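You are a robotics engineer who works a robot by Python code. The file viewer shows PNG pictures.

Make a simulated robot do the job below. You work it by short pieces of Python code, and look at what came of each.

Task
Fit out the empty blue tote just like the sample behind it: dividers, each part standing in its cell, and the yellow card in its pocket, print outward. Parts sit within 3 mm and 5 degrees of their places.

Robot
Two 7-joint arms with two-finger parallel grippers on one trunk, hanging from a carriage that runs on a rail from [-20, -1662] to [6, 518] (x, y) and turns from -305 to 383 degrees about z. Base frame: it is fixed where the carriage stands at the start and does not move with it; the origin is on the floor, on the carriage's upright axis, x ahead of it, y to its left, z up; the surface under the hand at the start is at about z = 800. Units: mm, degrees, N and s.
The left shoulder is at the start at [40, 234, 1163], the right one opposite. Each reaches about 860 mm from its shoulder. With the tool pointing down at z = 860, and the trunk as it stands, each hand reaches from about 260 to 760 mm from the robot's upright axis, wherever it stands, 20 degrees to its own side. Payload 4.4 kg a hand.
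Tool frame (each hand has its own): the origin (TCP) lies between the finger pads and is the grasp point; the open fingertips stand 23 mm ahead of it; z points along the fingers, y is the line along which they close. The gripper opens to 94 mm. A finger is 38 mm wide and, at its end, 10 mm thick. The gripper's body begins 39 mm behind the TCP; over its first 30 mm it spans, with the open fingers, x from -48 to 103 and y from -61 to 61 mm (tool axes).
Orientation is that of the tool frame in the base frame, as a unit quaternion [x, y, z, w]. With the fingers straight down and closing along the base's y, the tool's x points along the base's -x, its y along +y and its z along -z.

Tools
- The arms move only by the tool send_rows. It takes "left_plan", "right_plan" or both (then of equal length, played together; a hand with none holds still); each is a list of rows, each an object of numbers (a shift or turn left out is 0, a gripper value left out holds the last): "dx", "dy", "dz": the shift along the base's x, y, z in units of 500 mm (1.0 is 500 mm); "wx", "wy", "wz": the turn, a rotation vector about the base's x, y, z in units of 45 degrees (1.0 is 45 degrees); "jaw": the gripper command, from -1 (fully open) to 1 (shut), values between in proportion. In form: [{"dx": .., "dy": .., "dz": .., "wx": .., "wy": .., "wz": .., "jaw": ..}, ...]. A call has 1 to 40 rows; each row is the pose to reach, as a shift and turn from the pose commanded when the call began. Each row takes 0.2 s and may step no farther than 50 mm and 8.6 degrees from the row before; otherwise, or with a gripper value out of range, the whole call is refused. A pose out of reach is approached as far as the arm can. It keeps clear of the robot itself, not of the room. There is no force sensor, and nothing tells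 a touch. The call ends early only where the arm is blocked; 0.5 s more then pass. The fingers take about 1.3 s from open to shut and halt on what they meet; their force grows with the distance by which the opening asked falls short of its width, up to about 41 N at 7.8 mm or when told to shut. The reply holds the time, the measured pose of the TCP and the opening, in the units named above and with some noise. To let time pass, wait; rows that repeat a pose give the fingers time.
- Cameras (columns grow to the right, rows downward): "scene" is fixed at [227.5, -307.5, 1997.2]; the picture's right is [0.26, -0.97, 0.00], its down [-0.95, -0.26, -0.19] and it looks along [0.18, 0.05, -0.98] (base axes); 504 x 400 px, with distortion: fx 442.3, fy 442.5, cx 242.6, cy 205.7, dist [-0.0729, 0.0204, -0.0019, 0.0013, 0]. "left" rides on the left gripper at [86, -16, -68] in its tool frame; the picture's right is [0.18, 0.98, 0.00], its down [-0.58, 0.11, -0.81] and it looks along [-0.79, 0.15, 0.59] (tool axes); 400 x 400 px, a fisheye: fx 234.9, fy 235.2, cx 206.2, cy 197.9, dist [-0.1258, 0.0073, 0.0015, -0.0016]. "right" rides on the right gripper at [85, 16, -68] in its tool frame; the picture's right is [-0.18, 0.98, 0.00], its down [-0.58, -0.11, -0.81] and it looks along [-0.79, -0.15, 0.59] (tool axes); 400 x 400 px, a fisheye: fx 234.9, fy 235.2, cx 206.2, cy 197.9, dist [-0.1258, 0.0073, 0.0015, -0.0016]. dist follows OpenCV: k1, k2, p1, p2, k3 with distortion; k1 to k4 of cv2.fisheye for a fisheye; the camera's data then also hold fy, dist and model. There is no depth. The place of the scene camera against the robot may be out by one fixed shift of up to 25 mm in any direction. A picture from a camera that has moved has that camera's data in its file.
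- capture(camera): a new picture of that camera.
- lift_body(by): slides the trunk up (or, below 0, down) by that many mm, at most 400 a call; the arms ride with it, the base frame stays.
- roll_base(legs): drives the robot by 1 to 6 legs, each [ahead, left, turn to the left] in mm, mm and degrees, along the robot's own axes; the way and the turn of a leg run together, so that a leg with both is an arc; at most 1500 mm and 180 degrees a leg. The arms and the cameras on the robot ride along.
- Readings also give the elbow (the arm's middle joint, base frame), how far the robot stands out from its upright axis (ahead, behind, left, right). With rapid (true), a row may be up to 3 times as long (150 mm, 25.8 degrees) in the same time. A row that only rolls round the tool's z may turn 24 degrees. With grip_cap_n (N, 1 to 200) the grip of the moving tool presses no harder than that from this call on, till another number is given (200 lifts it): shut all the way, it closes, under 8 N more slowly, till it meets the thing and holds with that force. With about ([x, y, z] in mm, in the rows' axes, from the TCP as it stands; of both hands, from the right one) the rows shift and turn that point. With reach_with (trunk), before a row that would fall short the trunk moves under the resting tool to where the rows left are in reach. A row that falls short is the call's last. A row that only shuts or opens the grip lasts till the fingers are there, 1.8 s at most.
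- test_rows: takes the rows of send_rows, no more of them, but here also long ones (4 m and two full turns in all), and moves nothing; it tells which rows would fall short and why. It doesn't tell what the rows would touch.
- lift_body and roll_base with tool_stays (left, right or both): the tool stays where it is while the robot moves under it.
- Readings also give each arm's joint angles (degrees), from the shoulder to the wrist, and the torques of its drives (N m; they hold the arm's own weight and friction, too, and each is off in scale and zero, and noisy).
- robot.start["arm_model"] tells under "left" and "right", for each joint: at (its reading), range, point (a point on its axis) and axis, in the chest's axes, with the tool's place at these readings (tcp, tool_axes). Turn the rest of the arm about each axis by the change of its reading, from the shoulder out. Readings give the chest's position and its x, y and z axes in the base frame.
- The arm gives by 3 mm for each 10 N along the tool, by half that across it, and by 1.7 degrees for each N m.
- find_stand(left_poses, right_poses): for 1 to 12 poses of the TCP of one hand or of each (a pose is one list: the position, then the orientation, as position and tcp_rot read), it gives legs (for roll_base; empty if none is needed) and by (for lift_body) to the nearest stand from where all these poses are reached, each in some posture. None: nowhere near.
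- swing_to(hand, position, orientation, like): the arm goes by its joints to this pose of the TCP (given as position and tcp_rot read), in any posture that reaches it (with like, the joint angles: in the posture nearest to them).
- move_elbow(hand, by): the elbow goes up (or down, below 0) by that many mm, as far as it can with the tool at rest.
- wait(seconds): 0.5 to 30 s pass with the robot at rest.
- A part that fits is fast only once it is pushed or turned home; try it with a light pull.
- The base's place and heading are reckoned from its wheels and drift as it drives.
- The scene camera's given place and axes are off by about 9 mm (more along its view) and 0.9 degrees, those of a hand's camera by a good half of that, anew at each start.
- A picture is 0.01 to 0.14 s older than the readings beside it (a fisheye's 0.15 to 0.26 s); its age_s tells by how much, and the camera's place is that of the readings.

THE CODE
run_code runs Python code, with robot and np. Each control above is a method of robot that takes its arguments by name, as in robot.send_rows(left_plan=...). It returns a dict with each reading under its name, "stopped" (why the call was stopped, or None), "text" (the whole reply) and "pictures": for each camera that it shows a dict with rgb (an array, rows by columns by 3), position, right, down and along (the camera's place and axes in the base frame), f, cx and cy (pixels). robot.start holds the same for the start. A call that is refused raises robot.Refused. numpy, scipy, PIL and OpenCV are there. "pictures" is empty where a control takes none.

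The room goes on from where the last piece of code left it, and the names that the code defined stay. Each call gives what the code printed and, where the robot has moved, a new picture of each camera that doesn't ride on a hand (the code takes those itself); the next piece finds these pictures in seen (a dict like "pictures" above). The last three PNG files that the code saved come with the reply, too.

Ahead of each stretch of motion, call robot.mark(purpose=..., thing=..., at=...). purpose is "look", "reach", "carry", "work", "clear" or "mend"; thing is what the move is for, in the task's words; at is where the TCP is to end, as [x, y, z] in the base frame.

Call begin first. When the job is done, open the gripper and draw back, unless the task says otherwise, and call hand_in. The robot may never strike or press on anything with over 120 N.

Request:
begin()

```text
The code runs in /workdir/runs/start0.
clock: 0.0
left_position: [448.0, -14.7, 1085.5]
left_tcp_rot: [0.0, 1.0, 0.0, 0.001]
left_finger_gap: 93.9
left_joint angles: [80.1, 11.3, -64.3, 103.1, 85.3, -115.2, 88.5]
left_joint torques: [21.33, -1.37, 7.87, 0.32, -0.14, 0.12, 0.0]
left_elbow: [406.7, 282.3, 1112.3]
right_position: [294.9, -381.6, 1109.0]
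right_tcp_rot: [-0.001, 1.0, 0.0, 0.0]
right_finger_gap: 93.9
right_joint angles: [10.9, 100.2, 6.5, 137.7, 109.7, -94.1, 47.9]
right_joint torques: [6.47, 13.78, 6.58, -2.54, -0.05, -0.04, 0.05]
right_elbow: [54.5, -601.9, 1239.0]
trunk travel left (down, up): [-300.0, 470.0]
robot x, y, heading: [-0.1, -0.9, 0.2]
stands out: [499.0, 94.0, 347.0, 680.0]
chest position: [-0.9, -0.2, 1163.6]
chest axes: [[1.0, 0.0, 0.0], [0.0, 1.0, 0.0], [0.0, 0.0, 1.0]]
at 0 s; pictures: scene
```

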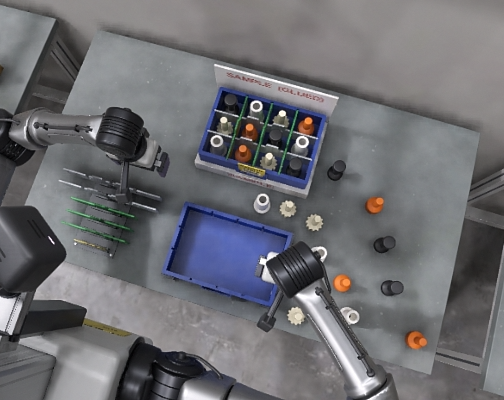

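```python
import numpy as np, cv2
from PIL import Image
print(robot.start.keys())
for k,v in robot.start.items():
    if k not in ('pictures',): print(k, v)
p=robot.start['pictures']['scene']
print({k:v for k,v in p.items() if k!='rgb'})
def up(rgb,name,s=3,box=None):
    im=Image.fromarray(rgb)
    if box: im=im.crop(box)
    im=im.resize((int(im.width*s),int(im.height*s)),Image.BICUBIC); im.save(name)
up(p['rgb'],'scene.png')
L=robot.capture(camera='left'); R=robot.capture(camera='right')
print(L['text'])
up(L['pictures']['left']['rgb'],'l.png',2.5);up(R['pictures']['right']['rgb'],'r.png',2.5)
print({k:v for k,v in L['pictures']['left'].items() if k!='rgb'})
```

```text
dict_keys(['stopped', 'text', 'clock', 'left_position', 'left_tcp_rot', 'left_finger_gap', 'left_joint angles', 'left_joint torques', 'left_elbow', 'right_position', 'right_tcp_rot', 'right_finger_gap', 'right_joint angles', 'right_joint torques', 'right_elbow', 'trunk travel left (down, up)', 'robot x, y, heading', 'stands out', 'chest position', 'chest axes', 'pictures', 'arm_model'])
stopped None
text clock: 0.0
left_position: [448.0, -14.7, 1085.5]
left_tcp_rot: [0.0, 1.0, 0.0, 0.001]
left_finger_gap: 93.9
left_joint angles: [80.1, 11.3, -64.3, 103.1, 85.3, -115.2, 88.5]
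left_joint torques: [21.33, -1.37, 7.87, 0.32, -0.14, 0.12, 0.0]
left_elbow: [406.7, 282.3, 1112.3]
right_position: [294.9, -381.6, 1109.0]
right_tcp_rot: [-0.001, 1.0, 0.0, 0.0]
right_finger_gap: 93.9
right_joint angles: [10.9, 100.2, 6.5, 137.7, 109.7, -94.1, 47.9]
right_joint torques: [6.47, 13.78, 6.58, -2.54, -0.05, -0.04, 0.05]
right_elbow: [54.5, -601.9, 1239.0]
trunk travel left (down, up): [-300.0, 470.0]
robot x, y, heading: [-0.1, -0.9, 0.2]
stands out: [499.0, 94.0, 347.0, 680.0]
chest position: [-0.9, -0.2, 1163.6]
chest axes: [[1.0, 0.0, 0.0], [0.0, 1.0, 0.0], [0.0, 0.0, 1.0]]
clock 0.0
left_position [448.0, -14.7, 1085.5]
left_tcp_rot [0.0, 1.0, 0.0, 0.001]
left_finger_gap 93.9
left_joint angles [80.1, 11.3, -64.3, 103.1, 85.3, -115.2, 88.5]
left_joint torques [21.33, -1.37, 7.87, 0.32, -0.14, 0.12, 0.0]
left_elbow [406.7, 282.3, 1112.3]
right_position [294.9, -381.6, 1109.0]
right_tcp_rot [-0.001, 1.0, 0.0, 0.0]
right_finger_gap 93.9
right_joint angles [10.9, 100.2, 6.5, 137.7, 109.7, -94.1, 47.9]
right_joint torques [6.47, 13.78, 6.58, -2.54, -0.05, -0.04, 0.05]
right_elbow [54.5, -601.9, 1239.0]
trunk travel left (down, up) [-300.0, 470.0]
robot x, y, heading [-0.1, -0.9, 0.2]
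stands out [499.0, 94.0, 347.0, 680.0]
chest position [-0.9, -0.2, 1163.6]
chest axes [[1.0, 0.0, 0.0], [0.0, 1.0, 0.0], [0.0, 0.0, 1.0]]
arm_model {'left': {'at': [80.07, 11.34, -64.26, 103.08, 85.26, -115.17, 88.47], 'range': [[-66.0, 170.0], [-23.0, 147.0], [-147.0, 147.0], [2.0, 144.0], [-164.0, 164.0], [-115.0, 115.0], [-172.0, 172.0]], 'point': [[40.0, 161.4, 0.0], [40.0, 234.3, 0.0], [148.5, 256.4, -19.0], [409.5, 280.3, -50.9], [443.2, 185.8, -9.0], [448.6, -14.4, 85.2], [448.6, -14.4, 30.2]], 'axis': [[0.0, -1.0, 0.0], [0.1725, 0.0, 0.985], [-0.9658, -0.1966, 0.1692], [-0.0713, -0.4258, -0.902], [-0.0243, 0.9048, -0.4252], [-0.9996, -0.0268, 0.0001], [0.0001, -0.0001, 1.0]], 'slides': [False, False, False, False, False, False, False], 'tcp': [448.6, -14.4, -76.8], 'tool_axes': [[-1.0, -0.0001, 0.0001], [-0.0001, 1.0, 0.0001], [-0.0001, 0.0001, -1.0]]}, 'right': {'at': [10.87, 100.21, 6.5, 137.65, 109.68, -94.11, 47.87], 'range': [[-66.0, 170.0], [-23.0, 147.0], [-147.0, 147.0], [2.0, 144.0], [-164.0, 164.0], [-115.0, 115.0], [-172.0, 172.0]], 'point': [[40.0, -161.4, 0.0], [40.0, -234.4, 0.0], [36.2, -344.9, 19.6], [57.3, -602.3, 74.5], [148.3, -545.4, 92.4], [296.1, -381.4, 108.2], [296.1, -381.5, 53.2]], 'axis': [[0.0, -1.0, 0.0], [-0.9821, 0.0, -0.1885], [-0.0334, -0.9842, 0.1741], [-0.2955, 0.1761, 0.939], [0.6679, 0.7409, 0.0712], [0.7427, -0.6696, 0.0007], [0.0002, -0.0009, -1.0]], 'slides': [False, False, False, False, False, False, False], 'tcp': [296.1, -381.5, -53.8], 'tool_axes': [[-1.0, -0.0016, -0.0002], [-0.0016, 1.0, -0.0009], [0.0002, -0.0009, -1.0]]}}
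{'position': array([ 227.5, -307.5, 1997.2]), 'right': array([ 0.2611, -0.9653,  0.    ]), 'down': array([-0.9479, -0.2564, -0.1891]), 'along': array([ 0.1825,  0.0494, -0.982 ]), 'f': 442.3, 'cx': 242.6, 'cy': 205.7, 'fy': 442.5, 'dist': array([-0.0729,  0.0204, -0.0019,  0.0013,  0.    ]), 'model': 'radial', 'age_s': 0.079}
taken
{'position': array([ 363.4,  -30.4, 1155.3]), 'right': array([-1.829e-01,  9.831e-01,  1.000e-04]), 'down': array([0.5821, 0.1083, 0.8059]), 'along': array([ 0.7923,  0.1475, -0.5921]), 'f': 234.9, 'cx': 206.2, 'cy': 197.9, 'fy': 235.2, 'dist': array([-0.1258,  0.0073,  0.0015, -0.0016]), 'model': 'fisheye', 'age_s': 0.223}
at 0 s; pictures: scene.png, l.png, r.png
```

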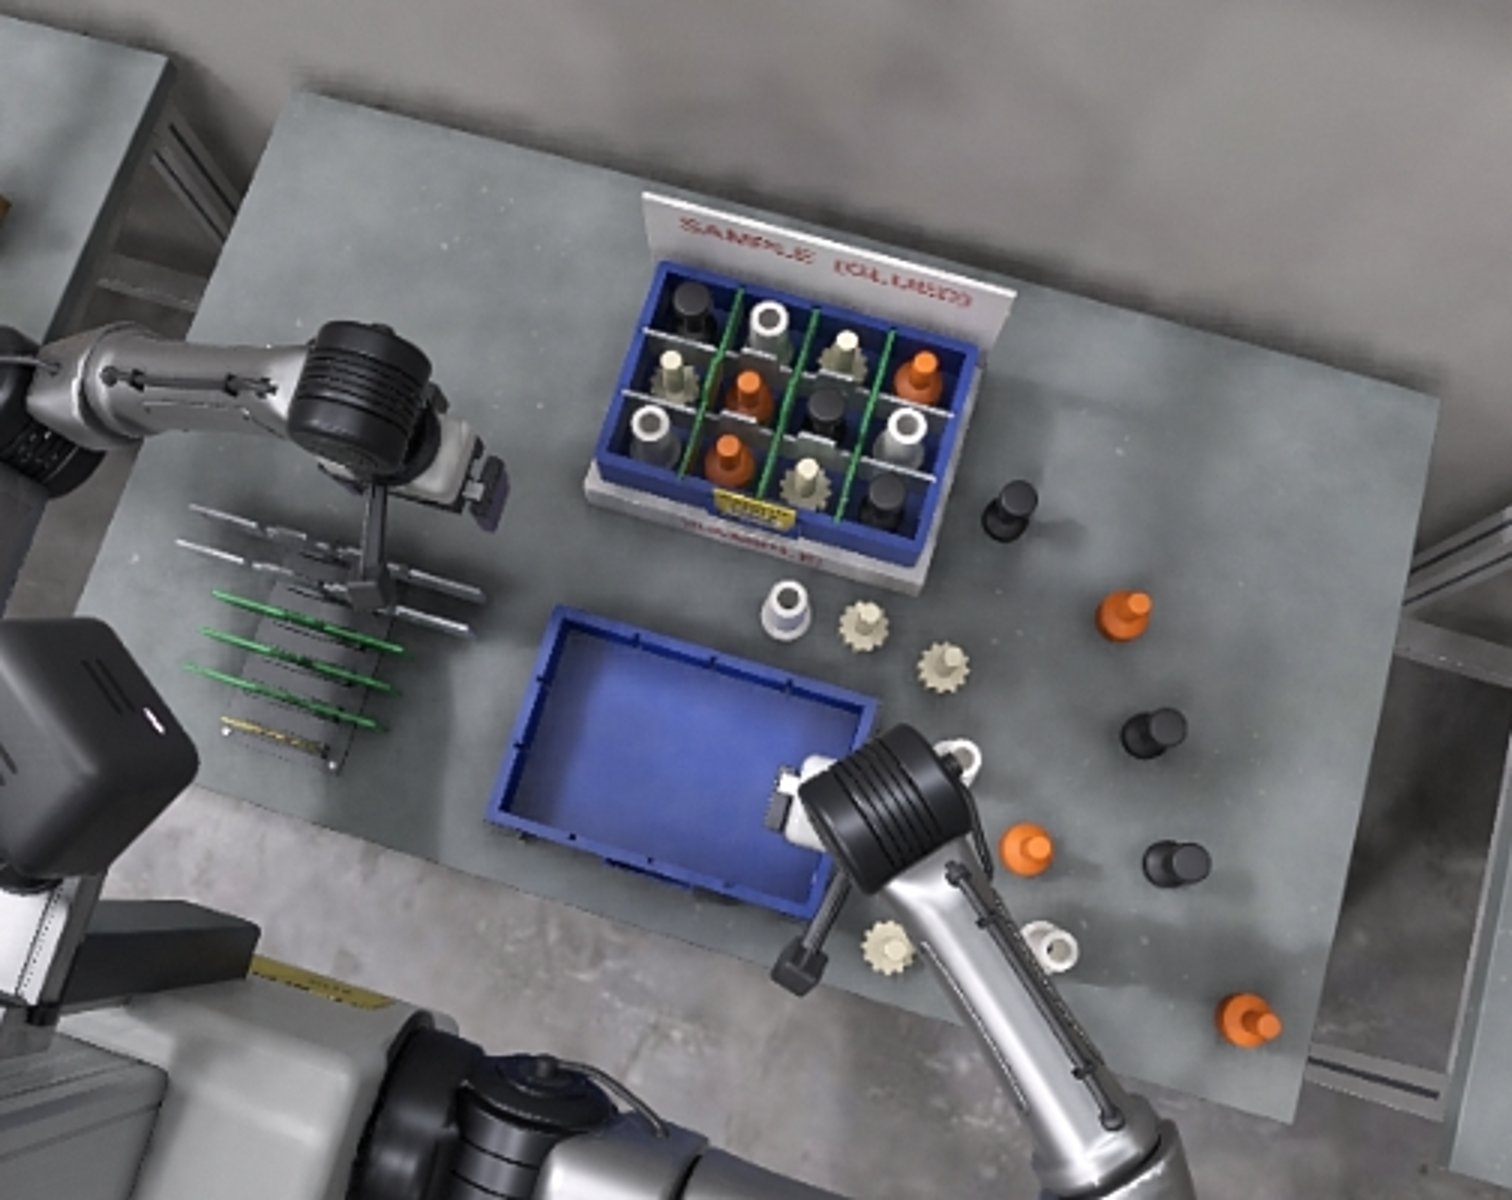

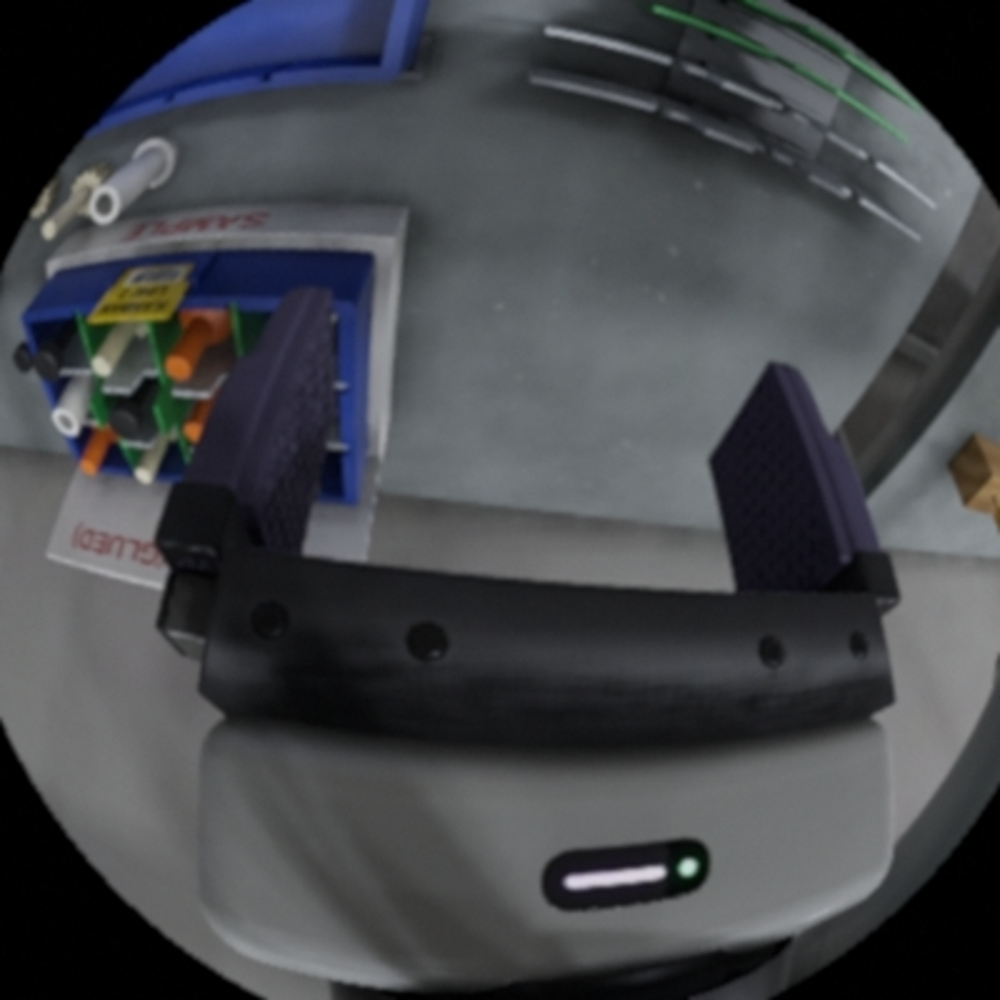

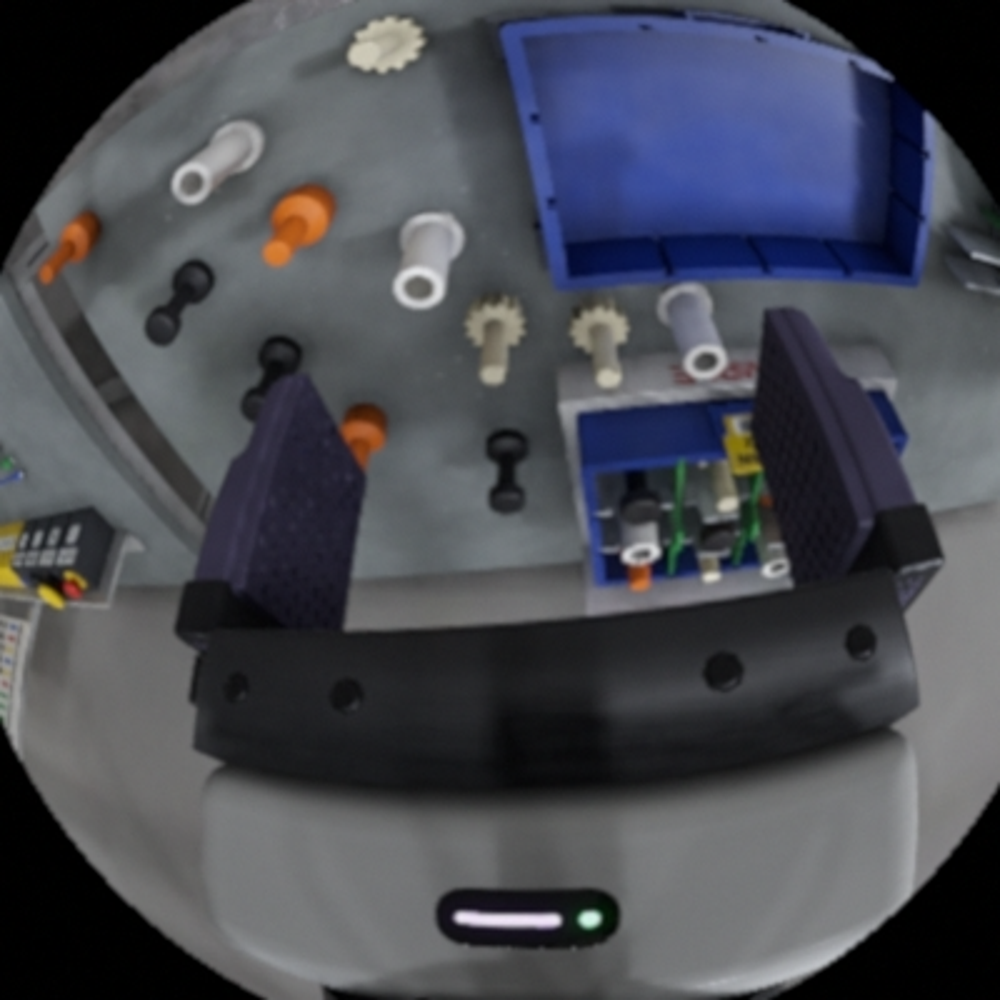

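```python
from scipy.spatial.transform import Rotation as Rot
def cap(cam,n=4):
    ps=[robot.capture(camera=cam)['pictures'][cam] for _ in range(n)]
    p=dict(ps[-1]); p['rgb']=np.clip(np.mean([q['rgb'].astype(float) for q in ps],0)+.5,0,255).astype(np.uint8)
    for k in ('position','right','down','along'):
        p[k]=np.mean([q[k] for q in ps],0)
    p['spread']=np.std([q['position'] for q in ps],0)
    return p
S0=cap('scene',8); L0=cap('left',6); R0=cap('right',6)
print(L0['spread'],R0['spread'])
def zoom(p,box,name,s=None,gamma=1.0,grid=10,marks=None):
    rgb=p['rgb'] if isinstance(p,dict) else p
    x0,y0,x1,y1=box
    if s is None: s=max(1,int(min(1400/(x1-x0),1200/(y1-y0))))
    a=(255*(rgb/255.)**gamma).astype(np.uint8)
    M=np.array([[s,0,-(x0-0.5)*s-0.5],[0,s,-(y0-0.5)*s-0.5]],float)
    im=cv2.warpAffine(a,M,(int((x1-x0)*s),int((y1-y0)*s)),flags=cv2.INTER_CUBIC)
    im=np.ascontiguousarray(im)
    f=lambda x,y:(int(round((x-x0+0.5)*s-0.5)),int(round((y-y0+0.5)*s-0.5)))
    if grid:
        for x in range(int(np.ceil(x0/grid))*grid,int(x1),grid):
            X=f(x,0)[0]; cv2.line(im,(X,0),(X,10),(255,255,0),1); cv2.putText(im,str(x),(X-12,24),0,0.4,(255,255,0),1)
        for y in range(int(np.ceil(y0/grid))*grid,int(y1),grid):
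            Y=f(0,y)[1]; cv2.line(im,(0,Y),(10,Y),(255,255,0),1); cv2.putText(im,str(y),(12,Y+4),0,0.4,(255,255,0),1)
    if marks is not None:
        for m in marks:
            m=np.atleast_2d(np.array(m,float))
            if len(m)==1: cv2.drawMarker(im,f(*m[0]),(255,0,0),cv2.MARKER_CROSS,9,1)
            else:
                pts=np.array([f(*q) for q in m if np.all(np.abs(q)<5000)],np.int32)
                if len(pts)>1: cv2.polylines(im,[pts],False,(255,60,60),1,cv2.LINE_AA)
    Image.fromarray(im).save(name)
    print(name,'origin',x0,y0,'scale',s)
zoom(S0,(185,55,350,215),'a.png',gamma=0.8)
zoom(S0,(50,155,175,270),'b.png',gamma=0.8)
zoom(S0,(150,185,310,320),'c.png',gamma=0.7)
```

```text
[5.68434189e-14 3.55271368e-15 0.00000000e+00] [0.00000000e+00 5.68434189e-14 0.00000000e+00]
a.png origin 185 55 scale 7
b.png origin 50 155 scale 10
c.png origin 150 185 scale 8
at 0 s; pictures: a.png, b.png, c.png
```

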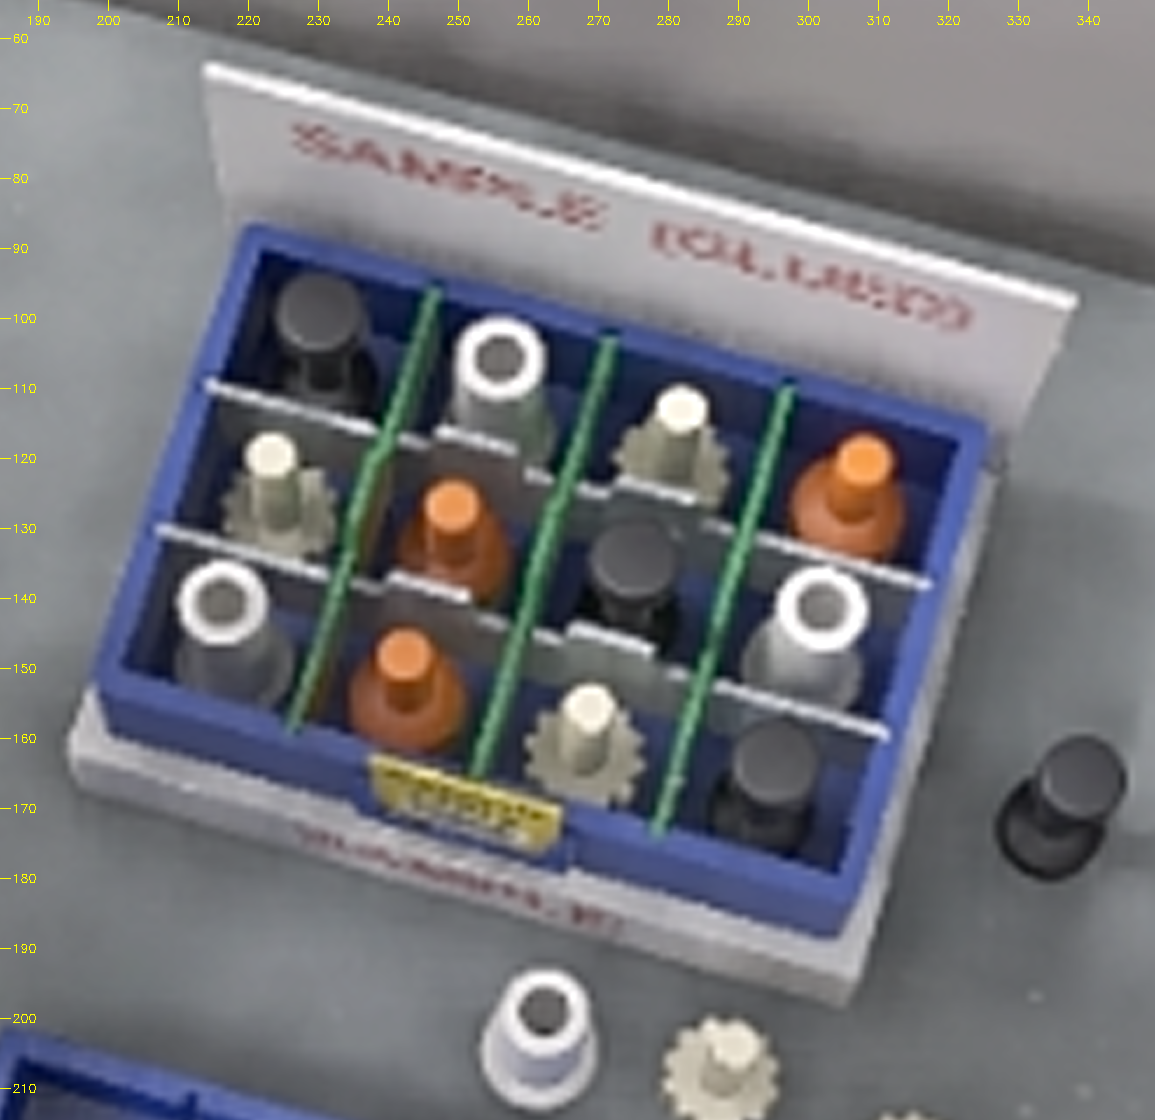

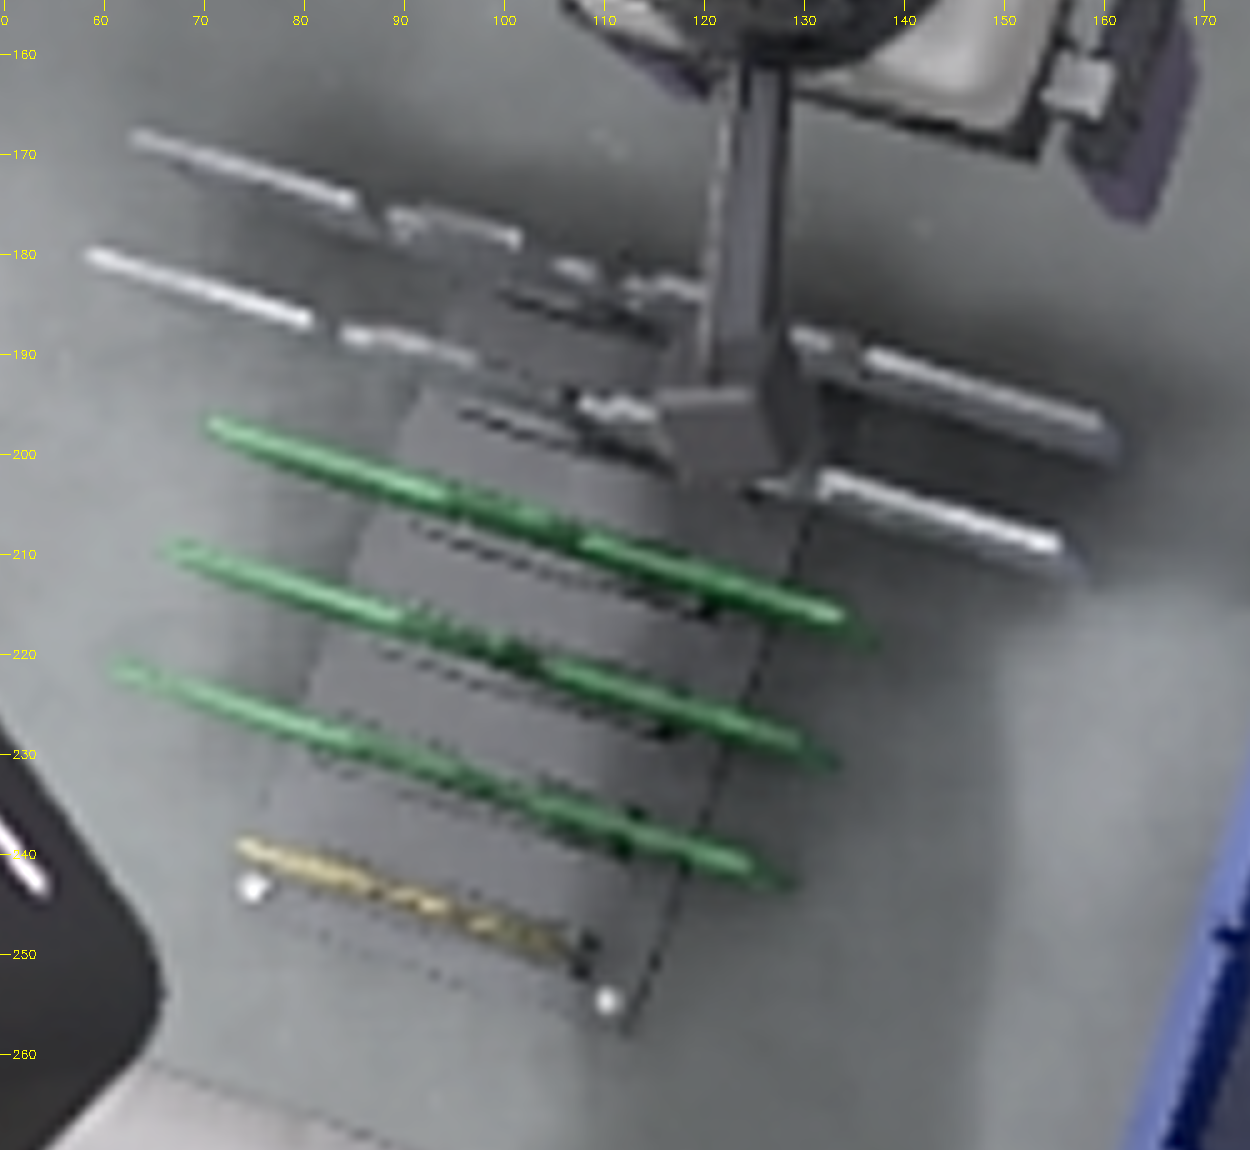

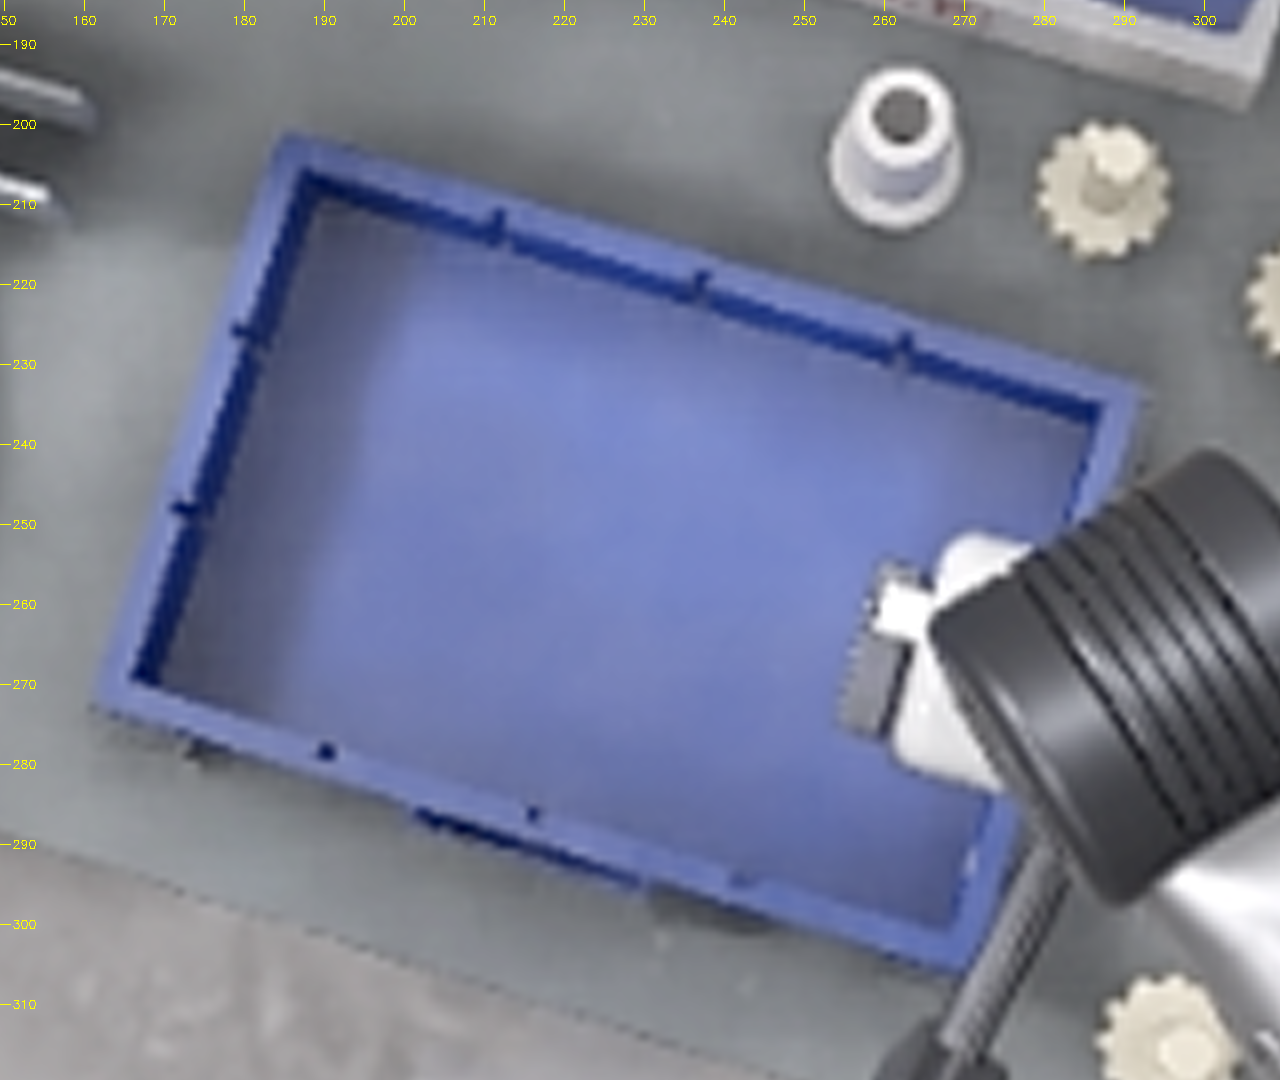

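```python
def camR(p):
    M=np.array([p['right'],p['down'],p['along']],float)
    U,_,Vt=np.linalg.svd(M); return U@Vt
def proj(p,X):
    X=np.asarray(X,float); sh=X.shape[:-1]; X=X.reshape(-1,3)
    c=(X-p['position'])@camR(p).T
    d=p['dist']
    if p['model']=='fisheye':
        r=np.hypot(c[:,0],c[:,1])+1e-12; th=np.arctan2(r,c[:,2])
        t=th*(1+d[0]*th**2+d[1]*th**4+d[2]*th**6+d[3]*th**8)
        t=np.where(th>1.45,5,t)
        x=t*c[:,0]/r; y=t*c[:,1]/r
    else:
        a=c[:,0]/c[:,2]; b=c[:,1]/c[:,2]; r2=a*a+b*b
        k=1+d[0]*r2+d[1]*r2**2+d[4]*r2**3
        x=a*k+2*d[2]*a*b+d[3]*(r2+2*a*a); y=b*k+d[2]*(r2+2*b*b)+2*d[3]*a*b
    return np.stack([p['f']*x+p['cx'],p['fy']*y+p['cy']],-1).reshape(sh+(2,))
def ray(p,uv):
    uv=np.asarray(uv,float); x=(uv[0]-p['cx'])/p['f']; y=(uv[1]-p['cy'])/p['fy']; d=p['dist']
    if p['model']=='fisheye':
        t=np.hypot(x,y)+1e-12; th=t
        for _ in range(50):
            F=th*(1+d[0]*th**2+d[1]*th**4+d[2]*th**6+d[3]*th**8)-t
            th-=F/(1+3*d[0]*th**2+5*d[1]*th**4+7*d[2]*th**6+9*d[3]*th**8)
        c=np.array([np.sin(th)*x/t,np.sin(th)*y/t,np.cos(th)])
    else:
        a,b=x,y
        for _ in range(30):
            r2=a*a+b*b;k=1+d[0]*r2+d[1]*r2**2+d[4]*r2**3
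            a,b=(x-2*d[2]*a*b-d[3]*(r2+2*a*a))/k,(y-d[2]*(r2+2*b*b)-2*d[3]*a*b)/k
        c=np.array([a,b,1]);c/=np.linalg.norm(c)
    return camR(p).T@c
def onz(p,uv,z):
    r=ray(p,uv); return p['position']+r*(z-p['position'][2])/r[2]
def tri(*obs):
    A=np.zeros((3,3));b=np.zeros(3)
    for p,uv in obs:
        r=ray(p,uv);P=np.eye(3)-np.outer(r,r);A+=P;b+=P@p['position']
    X=np.linalg.solve(A,b)
    return X,[np.round(proj(p,X)-uv,1) for p,uv in obs]
np.set_printoptions(precision=2,suppress=True,linewidth=150)
def ortho(p,z,xr,yr,name,s=3,gamma=0.8,grid=20,ret=False):
    xs=np.arange(xr[1],xr[0],-1/s); ys=np.arange(yr[1],yr[0],-1/s)
    X=np.stack([np.repeat(xs[:,None],len(ys),1),np.repeat(ys[None],len(xs),0),np.full((len(xs),len(ys)),z)],-1)
    uv=proj(p,X).astype(np.float32)
    im=cv2.remap(p['rgb'],uv[...,0],uv[...,1],cv2.INTER_CUBIC)
    im=np.ascontiguousarray((255*(im/255.)**gamma).astype(np.uint8))
    for x in range(int(np.ceil(xr[0]/grid))*grid,int(xr[1]),grid):
        Y=int(round((xr[1]-x)*s));cv2.line(im,(0,Y),(10,Y),(255,255,0),1);cv2.putText(im,str(x),(12,Y+4),0,0.4,(255,255,0),1)
    for y in range(int(np.ceil(yr[0]/grid))*grid,int(yr[1]),grid):
        Xp=int(round((yr[1]-y)*s));cv2.line(im,(Xp,0),(Xp,10),(255,255,0),1);cv2.putText(im,str(y),(Xp-14,24),0,0.35,(255,255,0),1)
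    if name: Image.fromarray(im).save(name)
    if ret: return im
ortho(S0,800,(150,850),(-950,250),'a.png',s=1.2,grid=50)
zoom(R0,(180,0,400,150),'b.png',gamma=0.7)
zoom(L0,(190,0,400,130),'c.png',gamma=0.7)
```

```text
b.png origin 180 0 scale 6
c.png origin 190 0 scale 6
at 0 s; pictures: a.png, b.png, c.png
```

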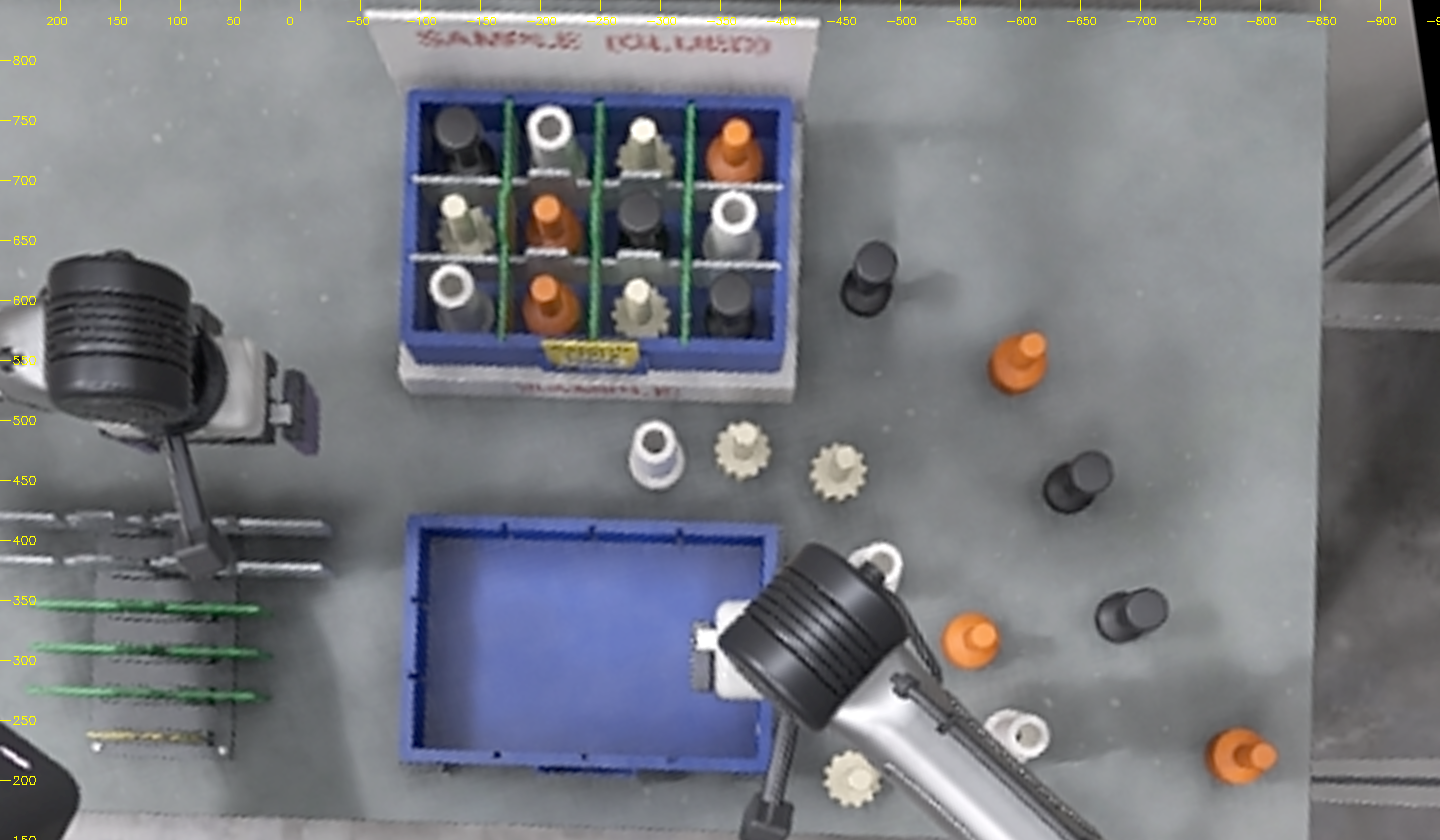

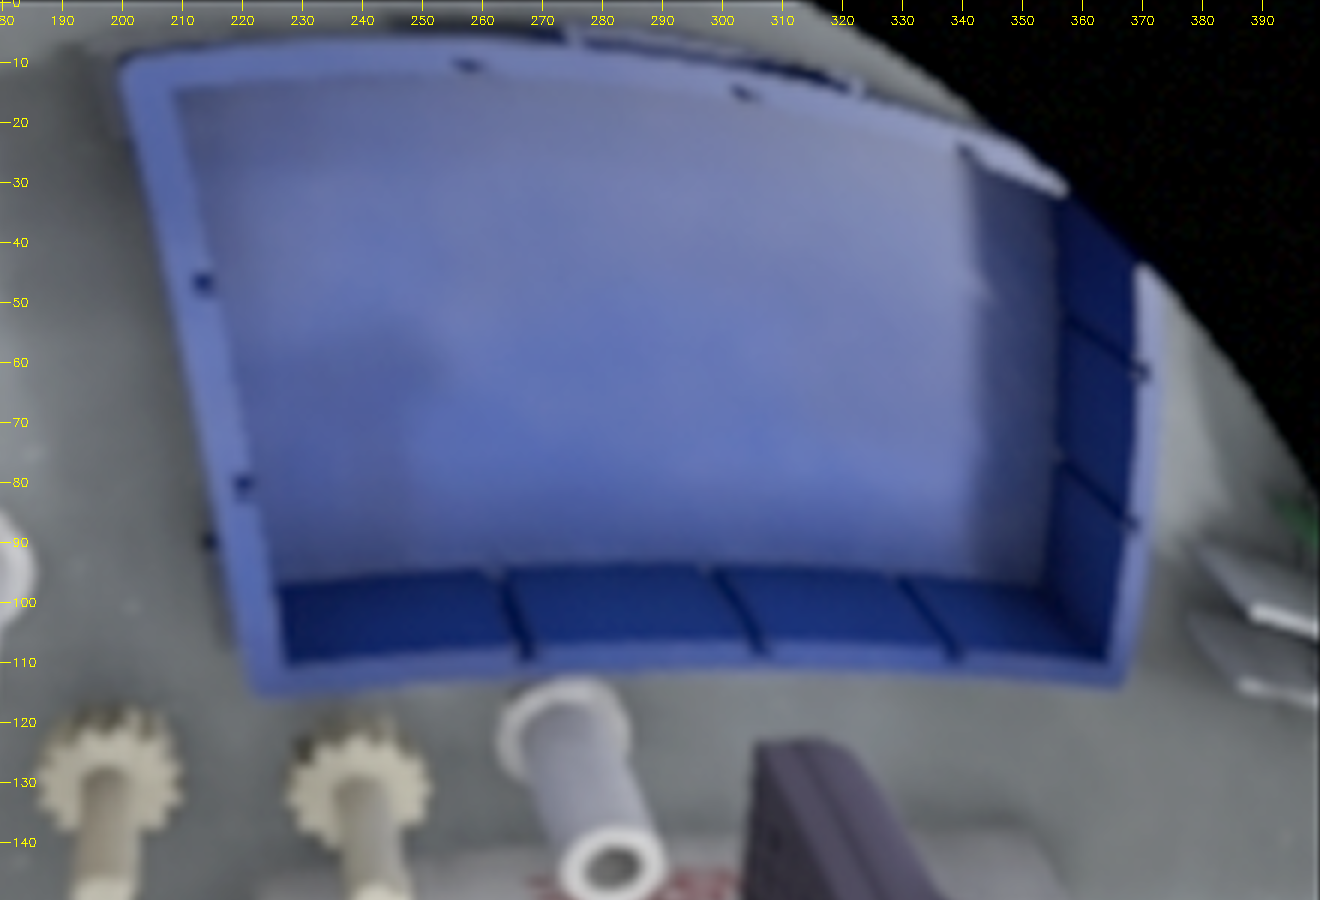

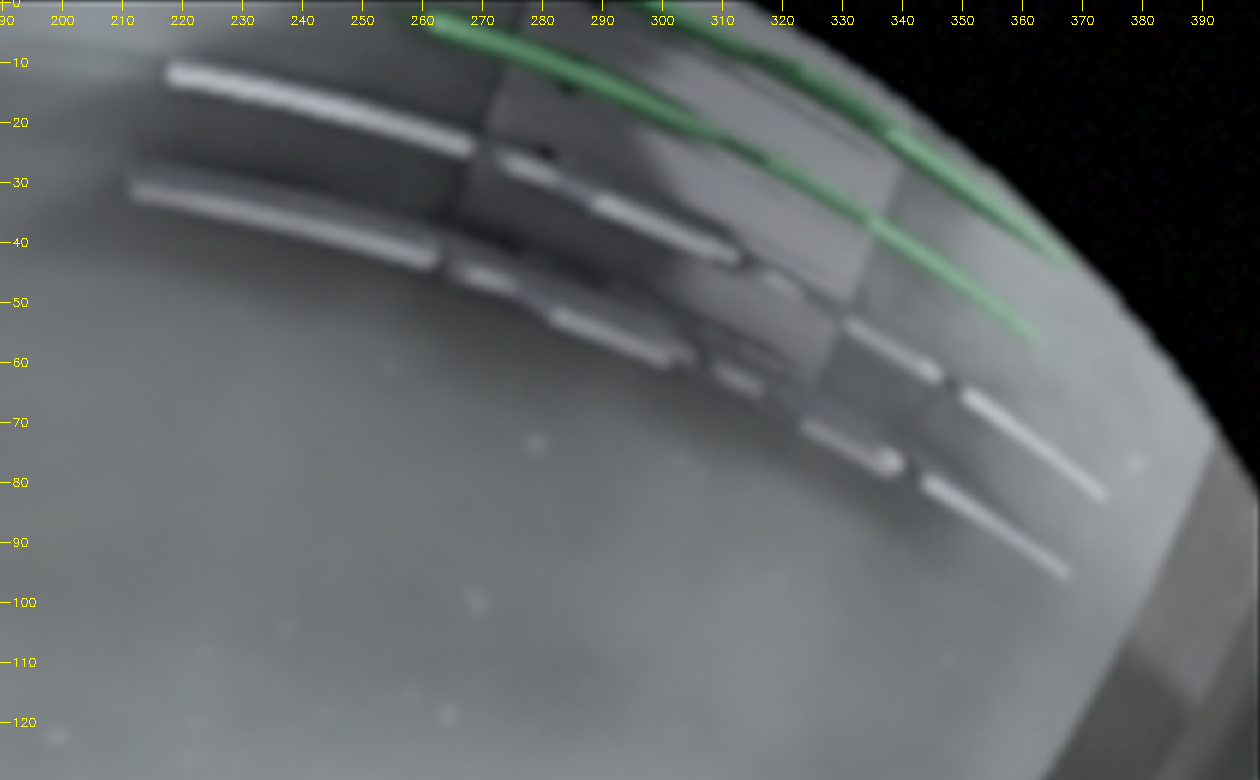

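```python
zoom(L0,(0,40,175,240),'a.png',gamma=0.7)
zoom(R0,(215,130,375,250),'b.png',gamma=0.7)
zoom(R0,(0,0,230,215),'c.png',gamma=0.7)
```

```text
a.png origin 0 40 scale 6
b.png origin 215 130 scale 8
c.png origin 0 0 scale 5
at 0 s; pictures: a.png, b.png, c.png
```

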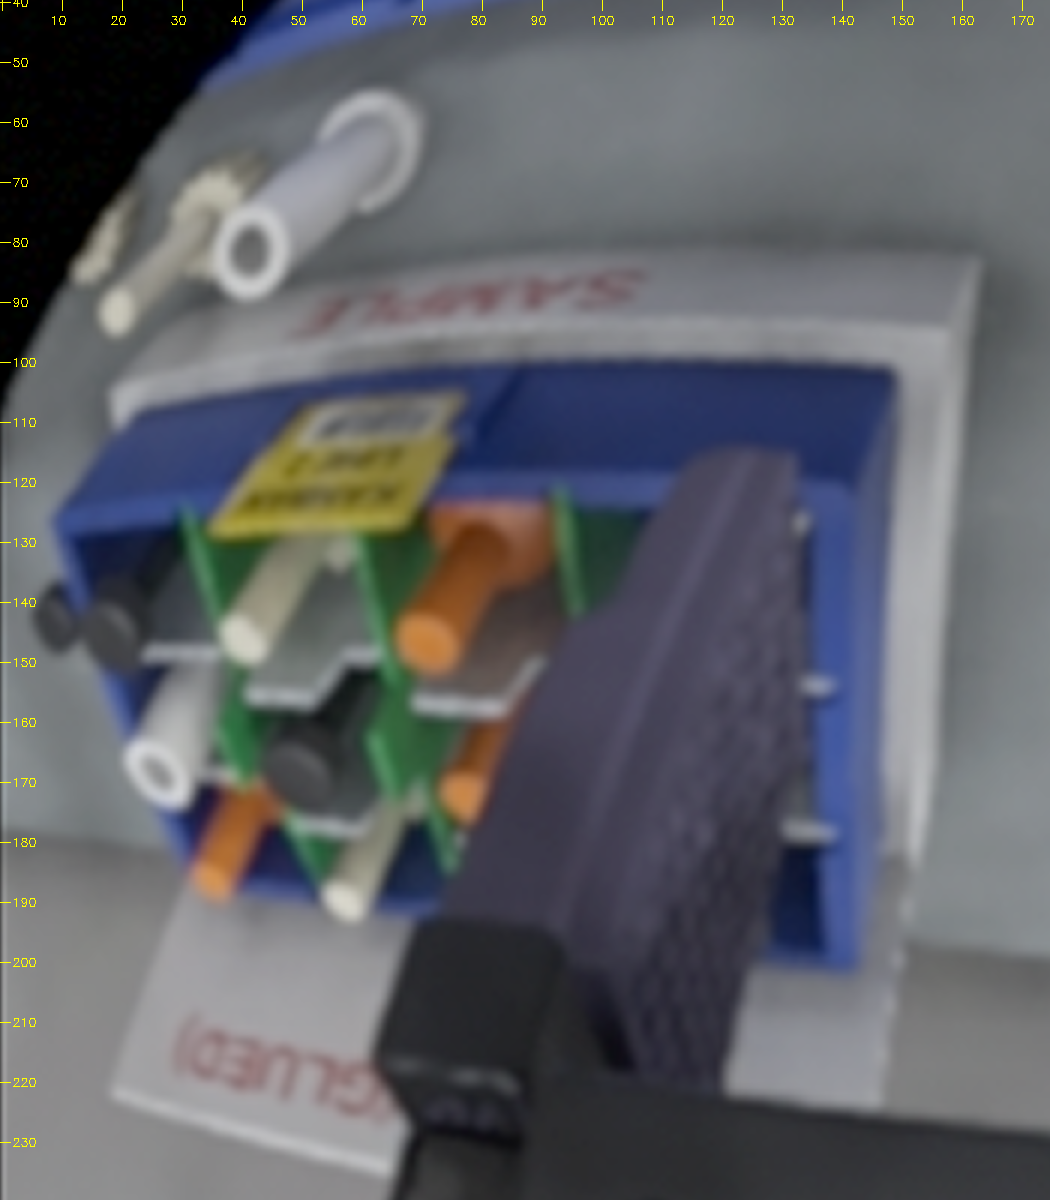

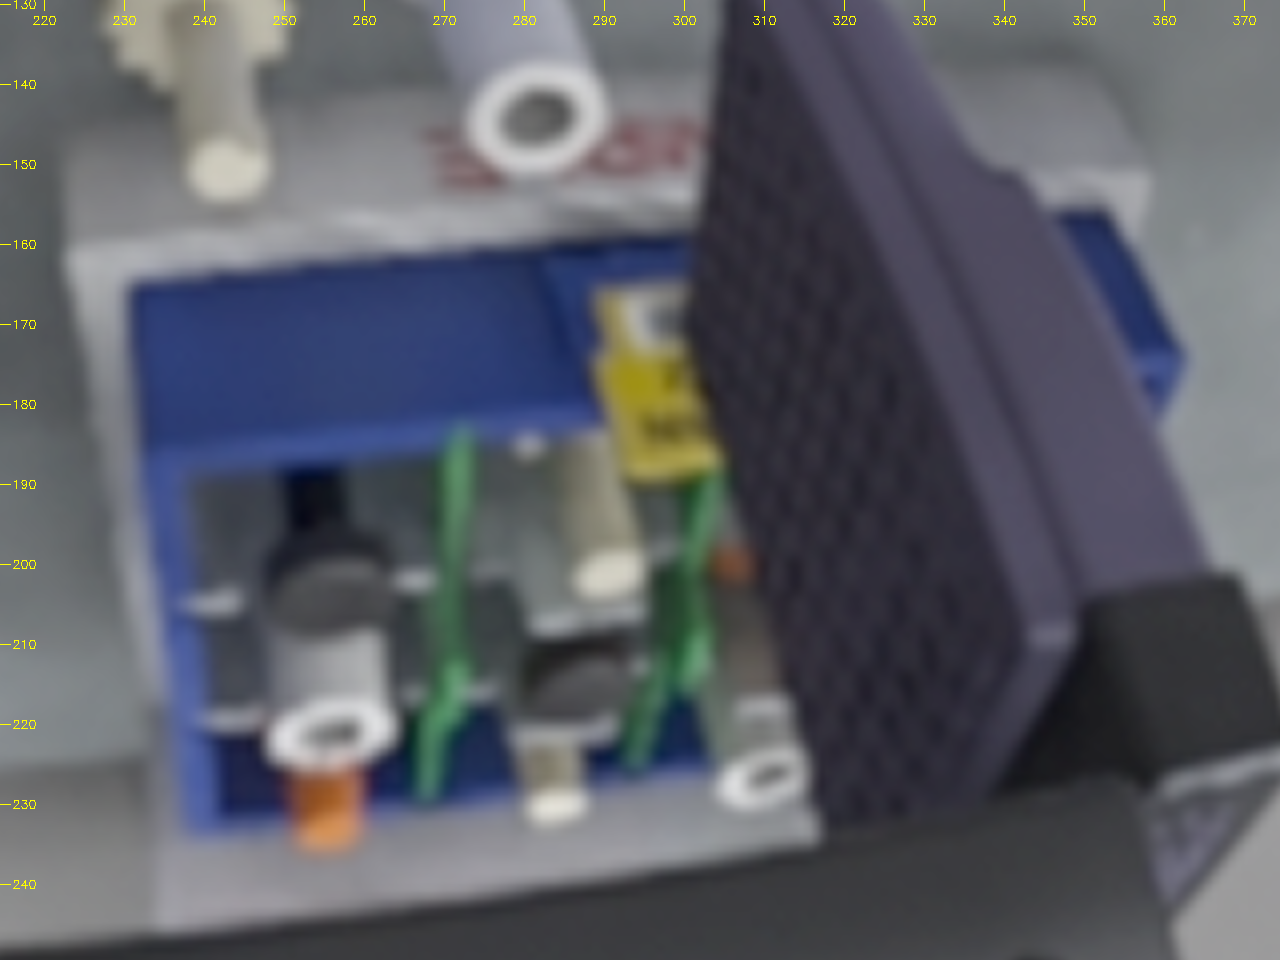

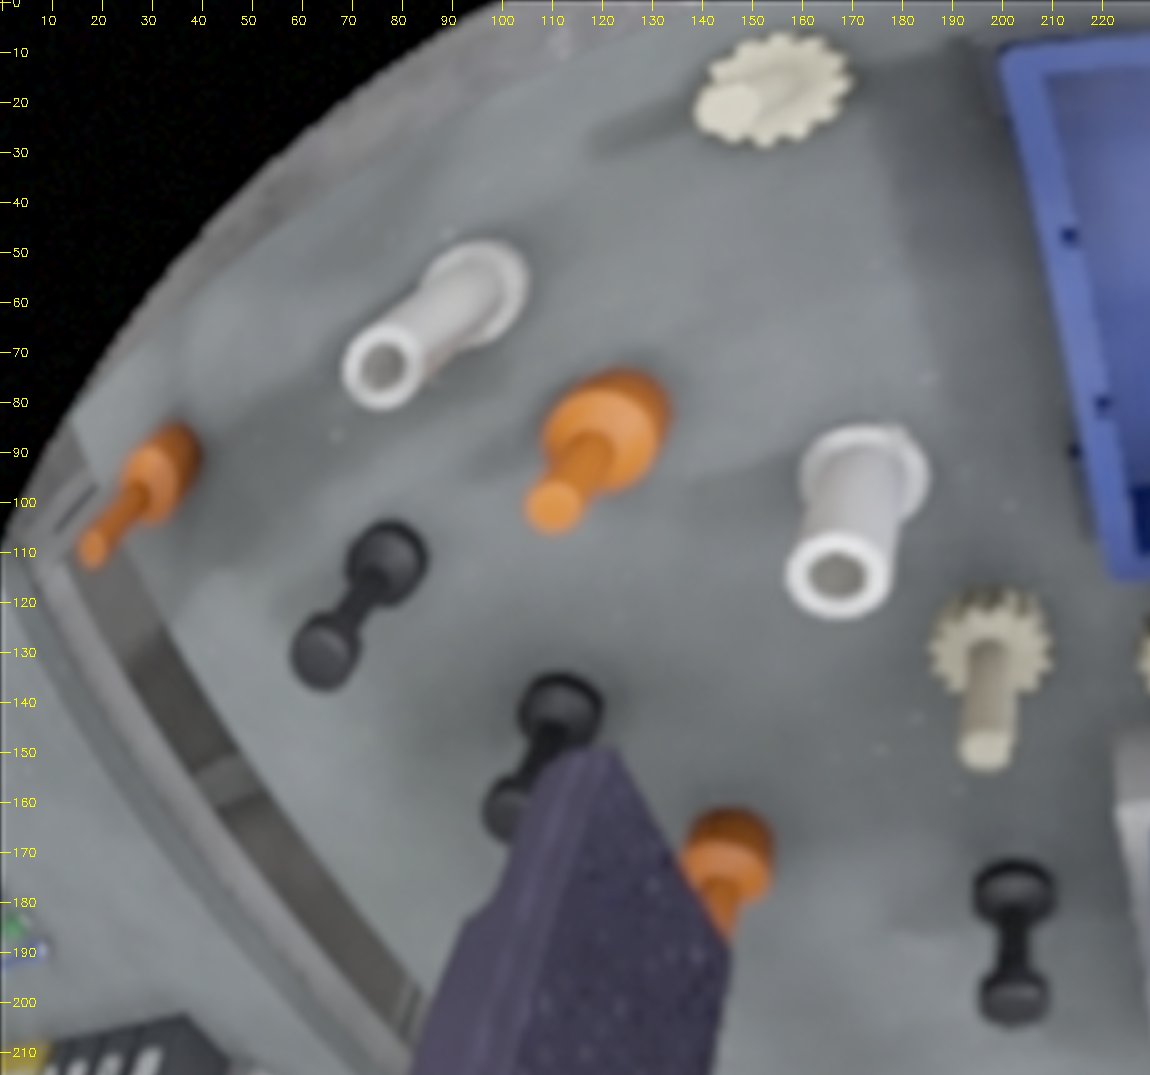

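```python
print(L.keys())
pts={
'FL':[(S0,(184.9,200.8)),(R0,(367.1,114.3))],
'FR':[(S0,(292.8,232.8)),(R0,(221.3,115.7))],
'NR':[(S0,(269.6,306.4)),(R0,(199.3,9.9))],
'sF1':[(S0,(211.9,211.8)),(R0,(338.8,108.8))],
'sF2':[(S0,(237.4,219.4)),(R0,(306.3,108.1))],
'sF3':[(S0,(262.9,227.2)),(R0,(267.3,108.8))],
'sN2':[(S0,(216.2,286.3)),(R0,(303.4,15.3))],
'sN3':[(S0,(241.9,294.6)),(R0,(257.1,10.4))],
'w1':[(S0,(262.2,198.8)),(R0,(281.7,144.1)),(L0,(41.4,81.6))],
'w1b':[(R0,(281.7,144.1)),(L0,(41.4,81.6))],
'g1':[(S0,(289.3,204.2)),(R0,(243,150.9)),(L0,(19,91.5))],
'g1b':[(R0,(243,150.9)),(L0,(19,91.5))],
'sampNRtop':[(R0,(232.8,185.5)),(L0,(8.5,126.5))],
}
for k,v in pts.items(): print(k,*tri(*v))
zoom(L0,(20,0,230,70),'a.png',gamma=0.6)
zoom(S0,(240,150,440,360),'b.png',gamma=0.8)
```

```text
dict_keys(['stopped', 'text', 'taken', 'pictures'])
FL [ 408.21 -104.8   883.29] [array([ 0., -0.]), array([ 0., -0.])]
FR [ 397.13 -384.21  899.55] [array([-2.9, -0.5]), array([-5. ,  1.1])]
NR [ 212.75 -364.51 1154.79] [array([ 0.5, -0.1]), array([ 7.7, -3.4])]
sF1 [ 397.87 -180.6   889.42] [array([ 0.1, -0. ]), array([ 0.1, -0.1])]
sF2 [ 394.   -247.99  897.73] [array([-0.3,  0.1]), array([-0.4,  0.3])]
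sF3 [ 390.23 -313.13  903.37] [array([-1.1,  0.1]), array([-1.7,  0.8])]
sN2 [ 227.19 -243.62  895.12] [array([ 1.3, -2.5]), array([ 0.4, -3.5])]
sN3 [ 224.39 -310.99  926.49] [array([ 1.8, -2.4]), array([ 1.5, -4.2])]
w1 [ 476.88 -285.21  873.7 ] [array([-2.8, -4.5]), array([-2.9, -3.7]), array([-3.4, -0.7])]
w1b [ 483.04 -279.03  873.39] [array([ 0.3, -1.5]), array([-0.7,  1.5])]
g1 [ 482.97 -356.24  874.07] [array([-2.8, -5.2]), array([-3.5, -4.3]), array([-2.8, -0.5])]
g1b [ 489.72 -349.95  874.06] [array([ 0.3, -1.8]), array([-0.7,  1.7])]
sampNRtop [ 547.31 -376.44  904.13] [array([ 0.1, -1. ]), array([-0.3,  1. ])]
a.png origin 20 0 scale 6
b.png origin 240 150 scale 5
at 0 s; pictures: a.png, b.png
```

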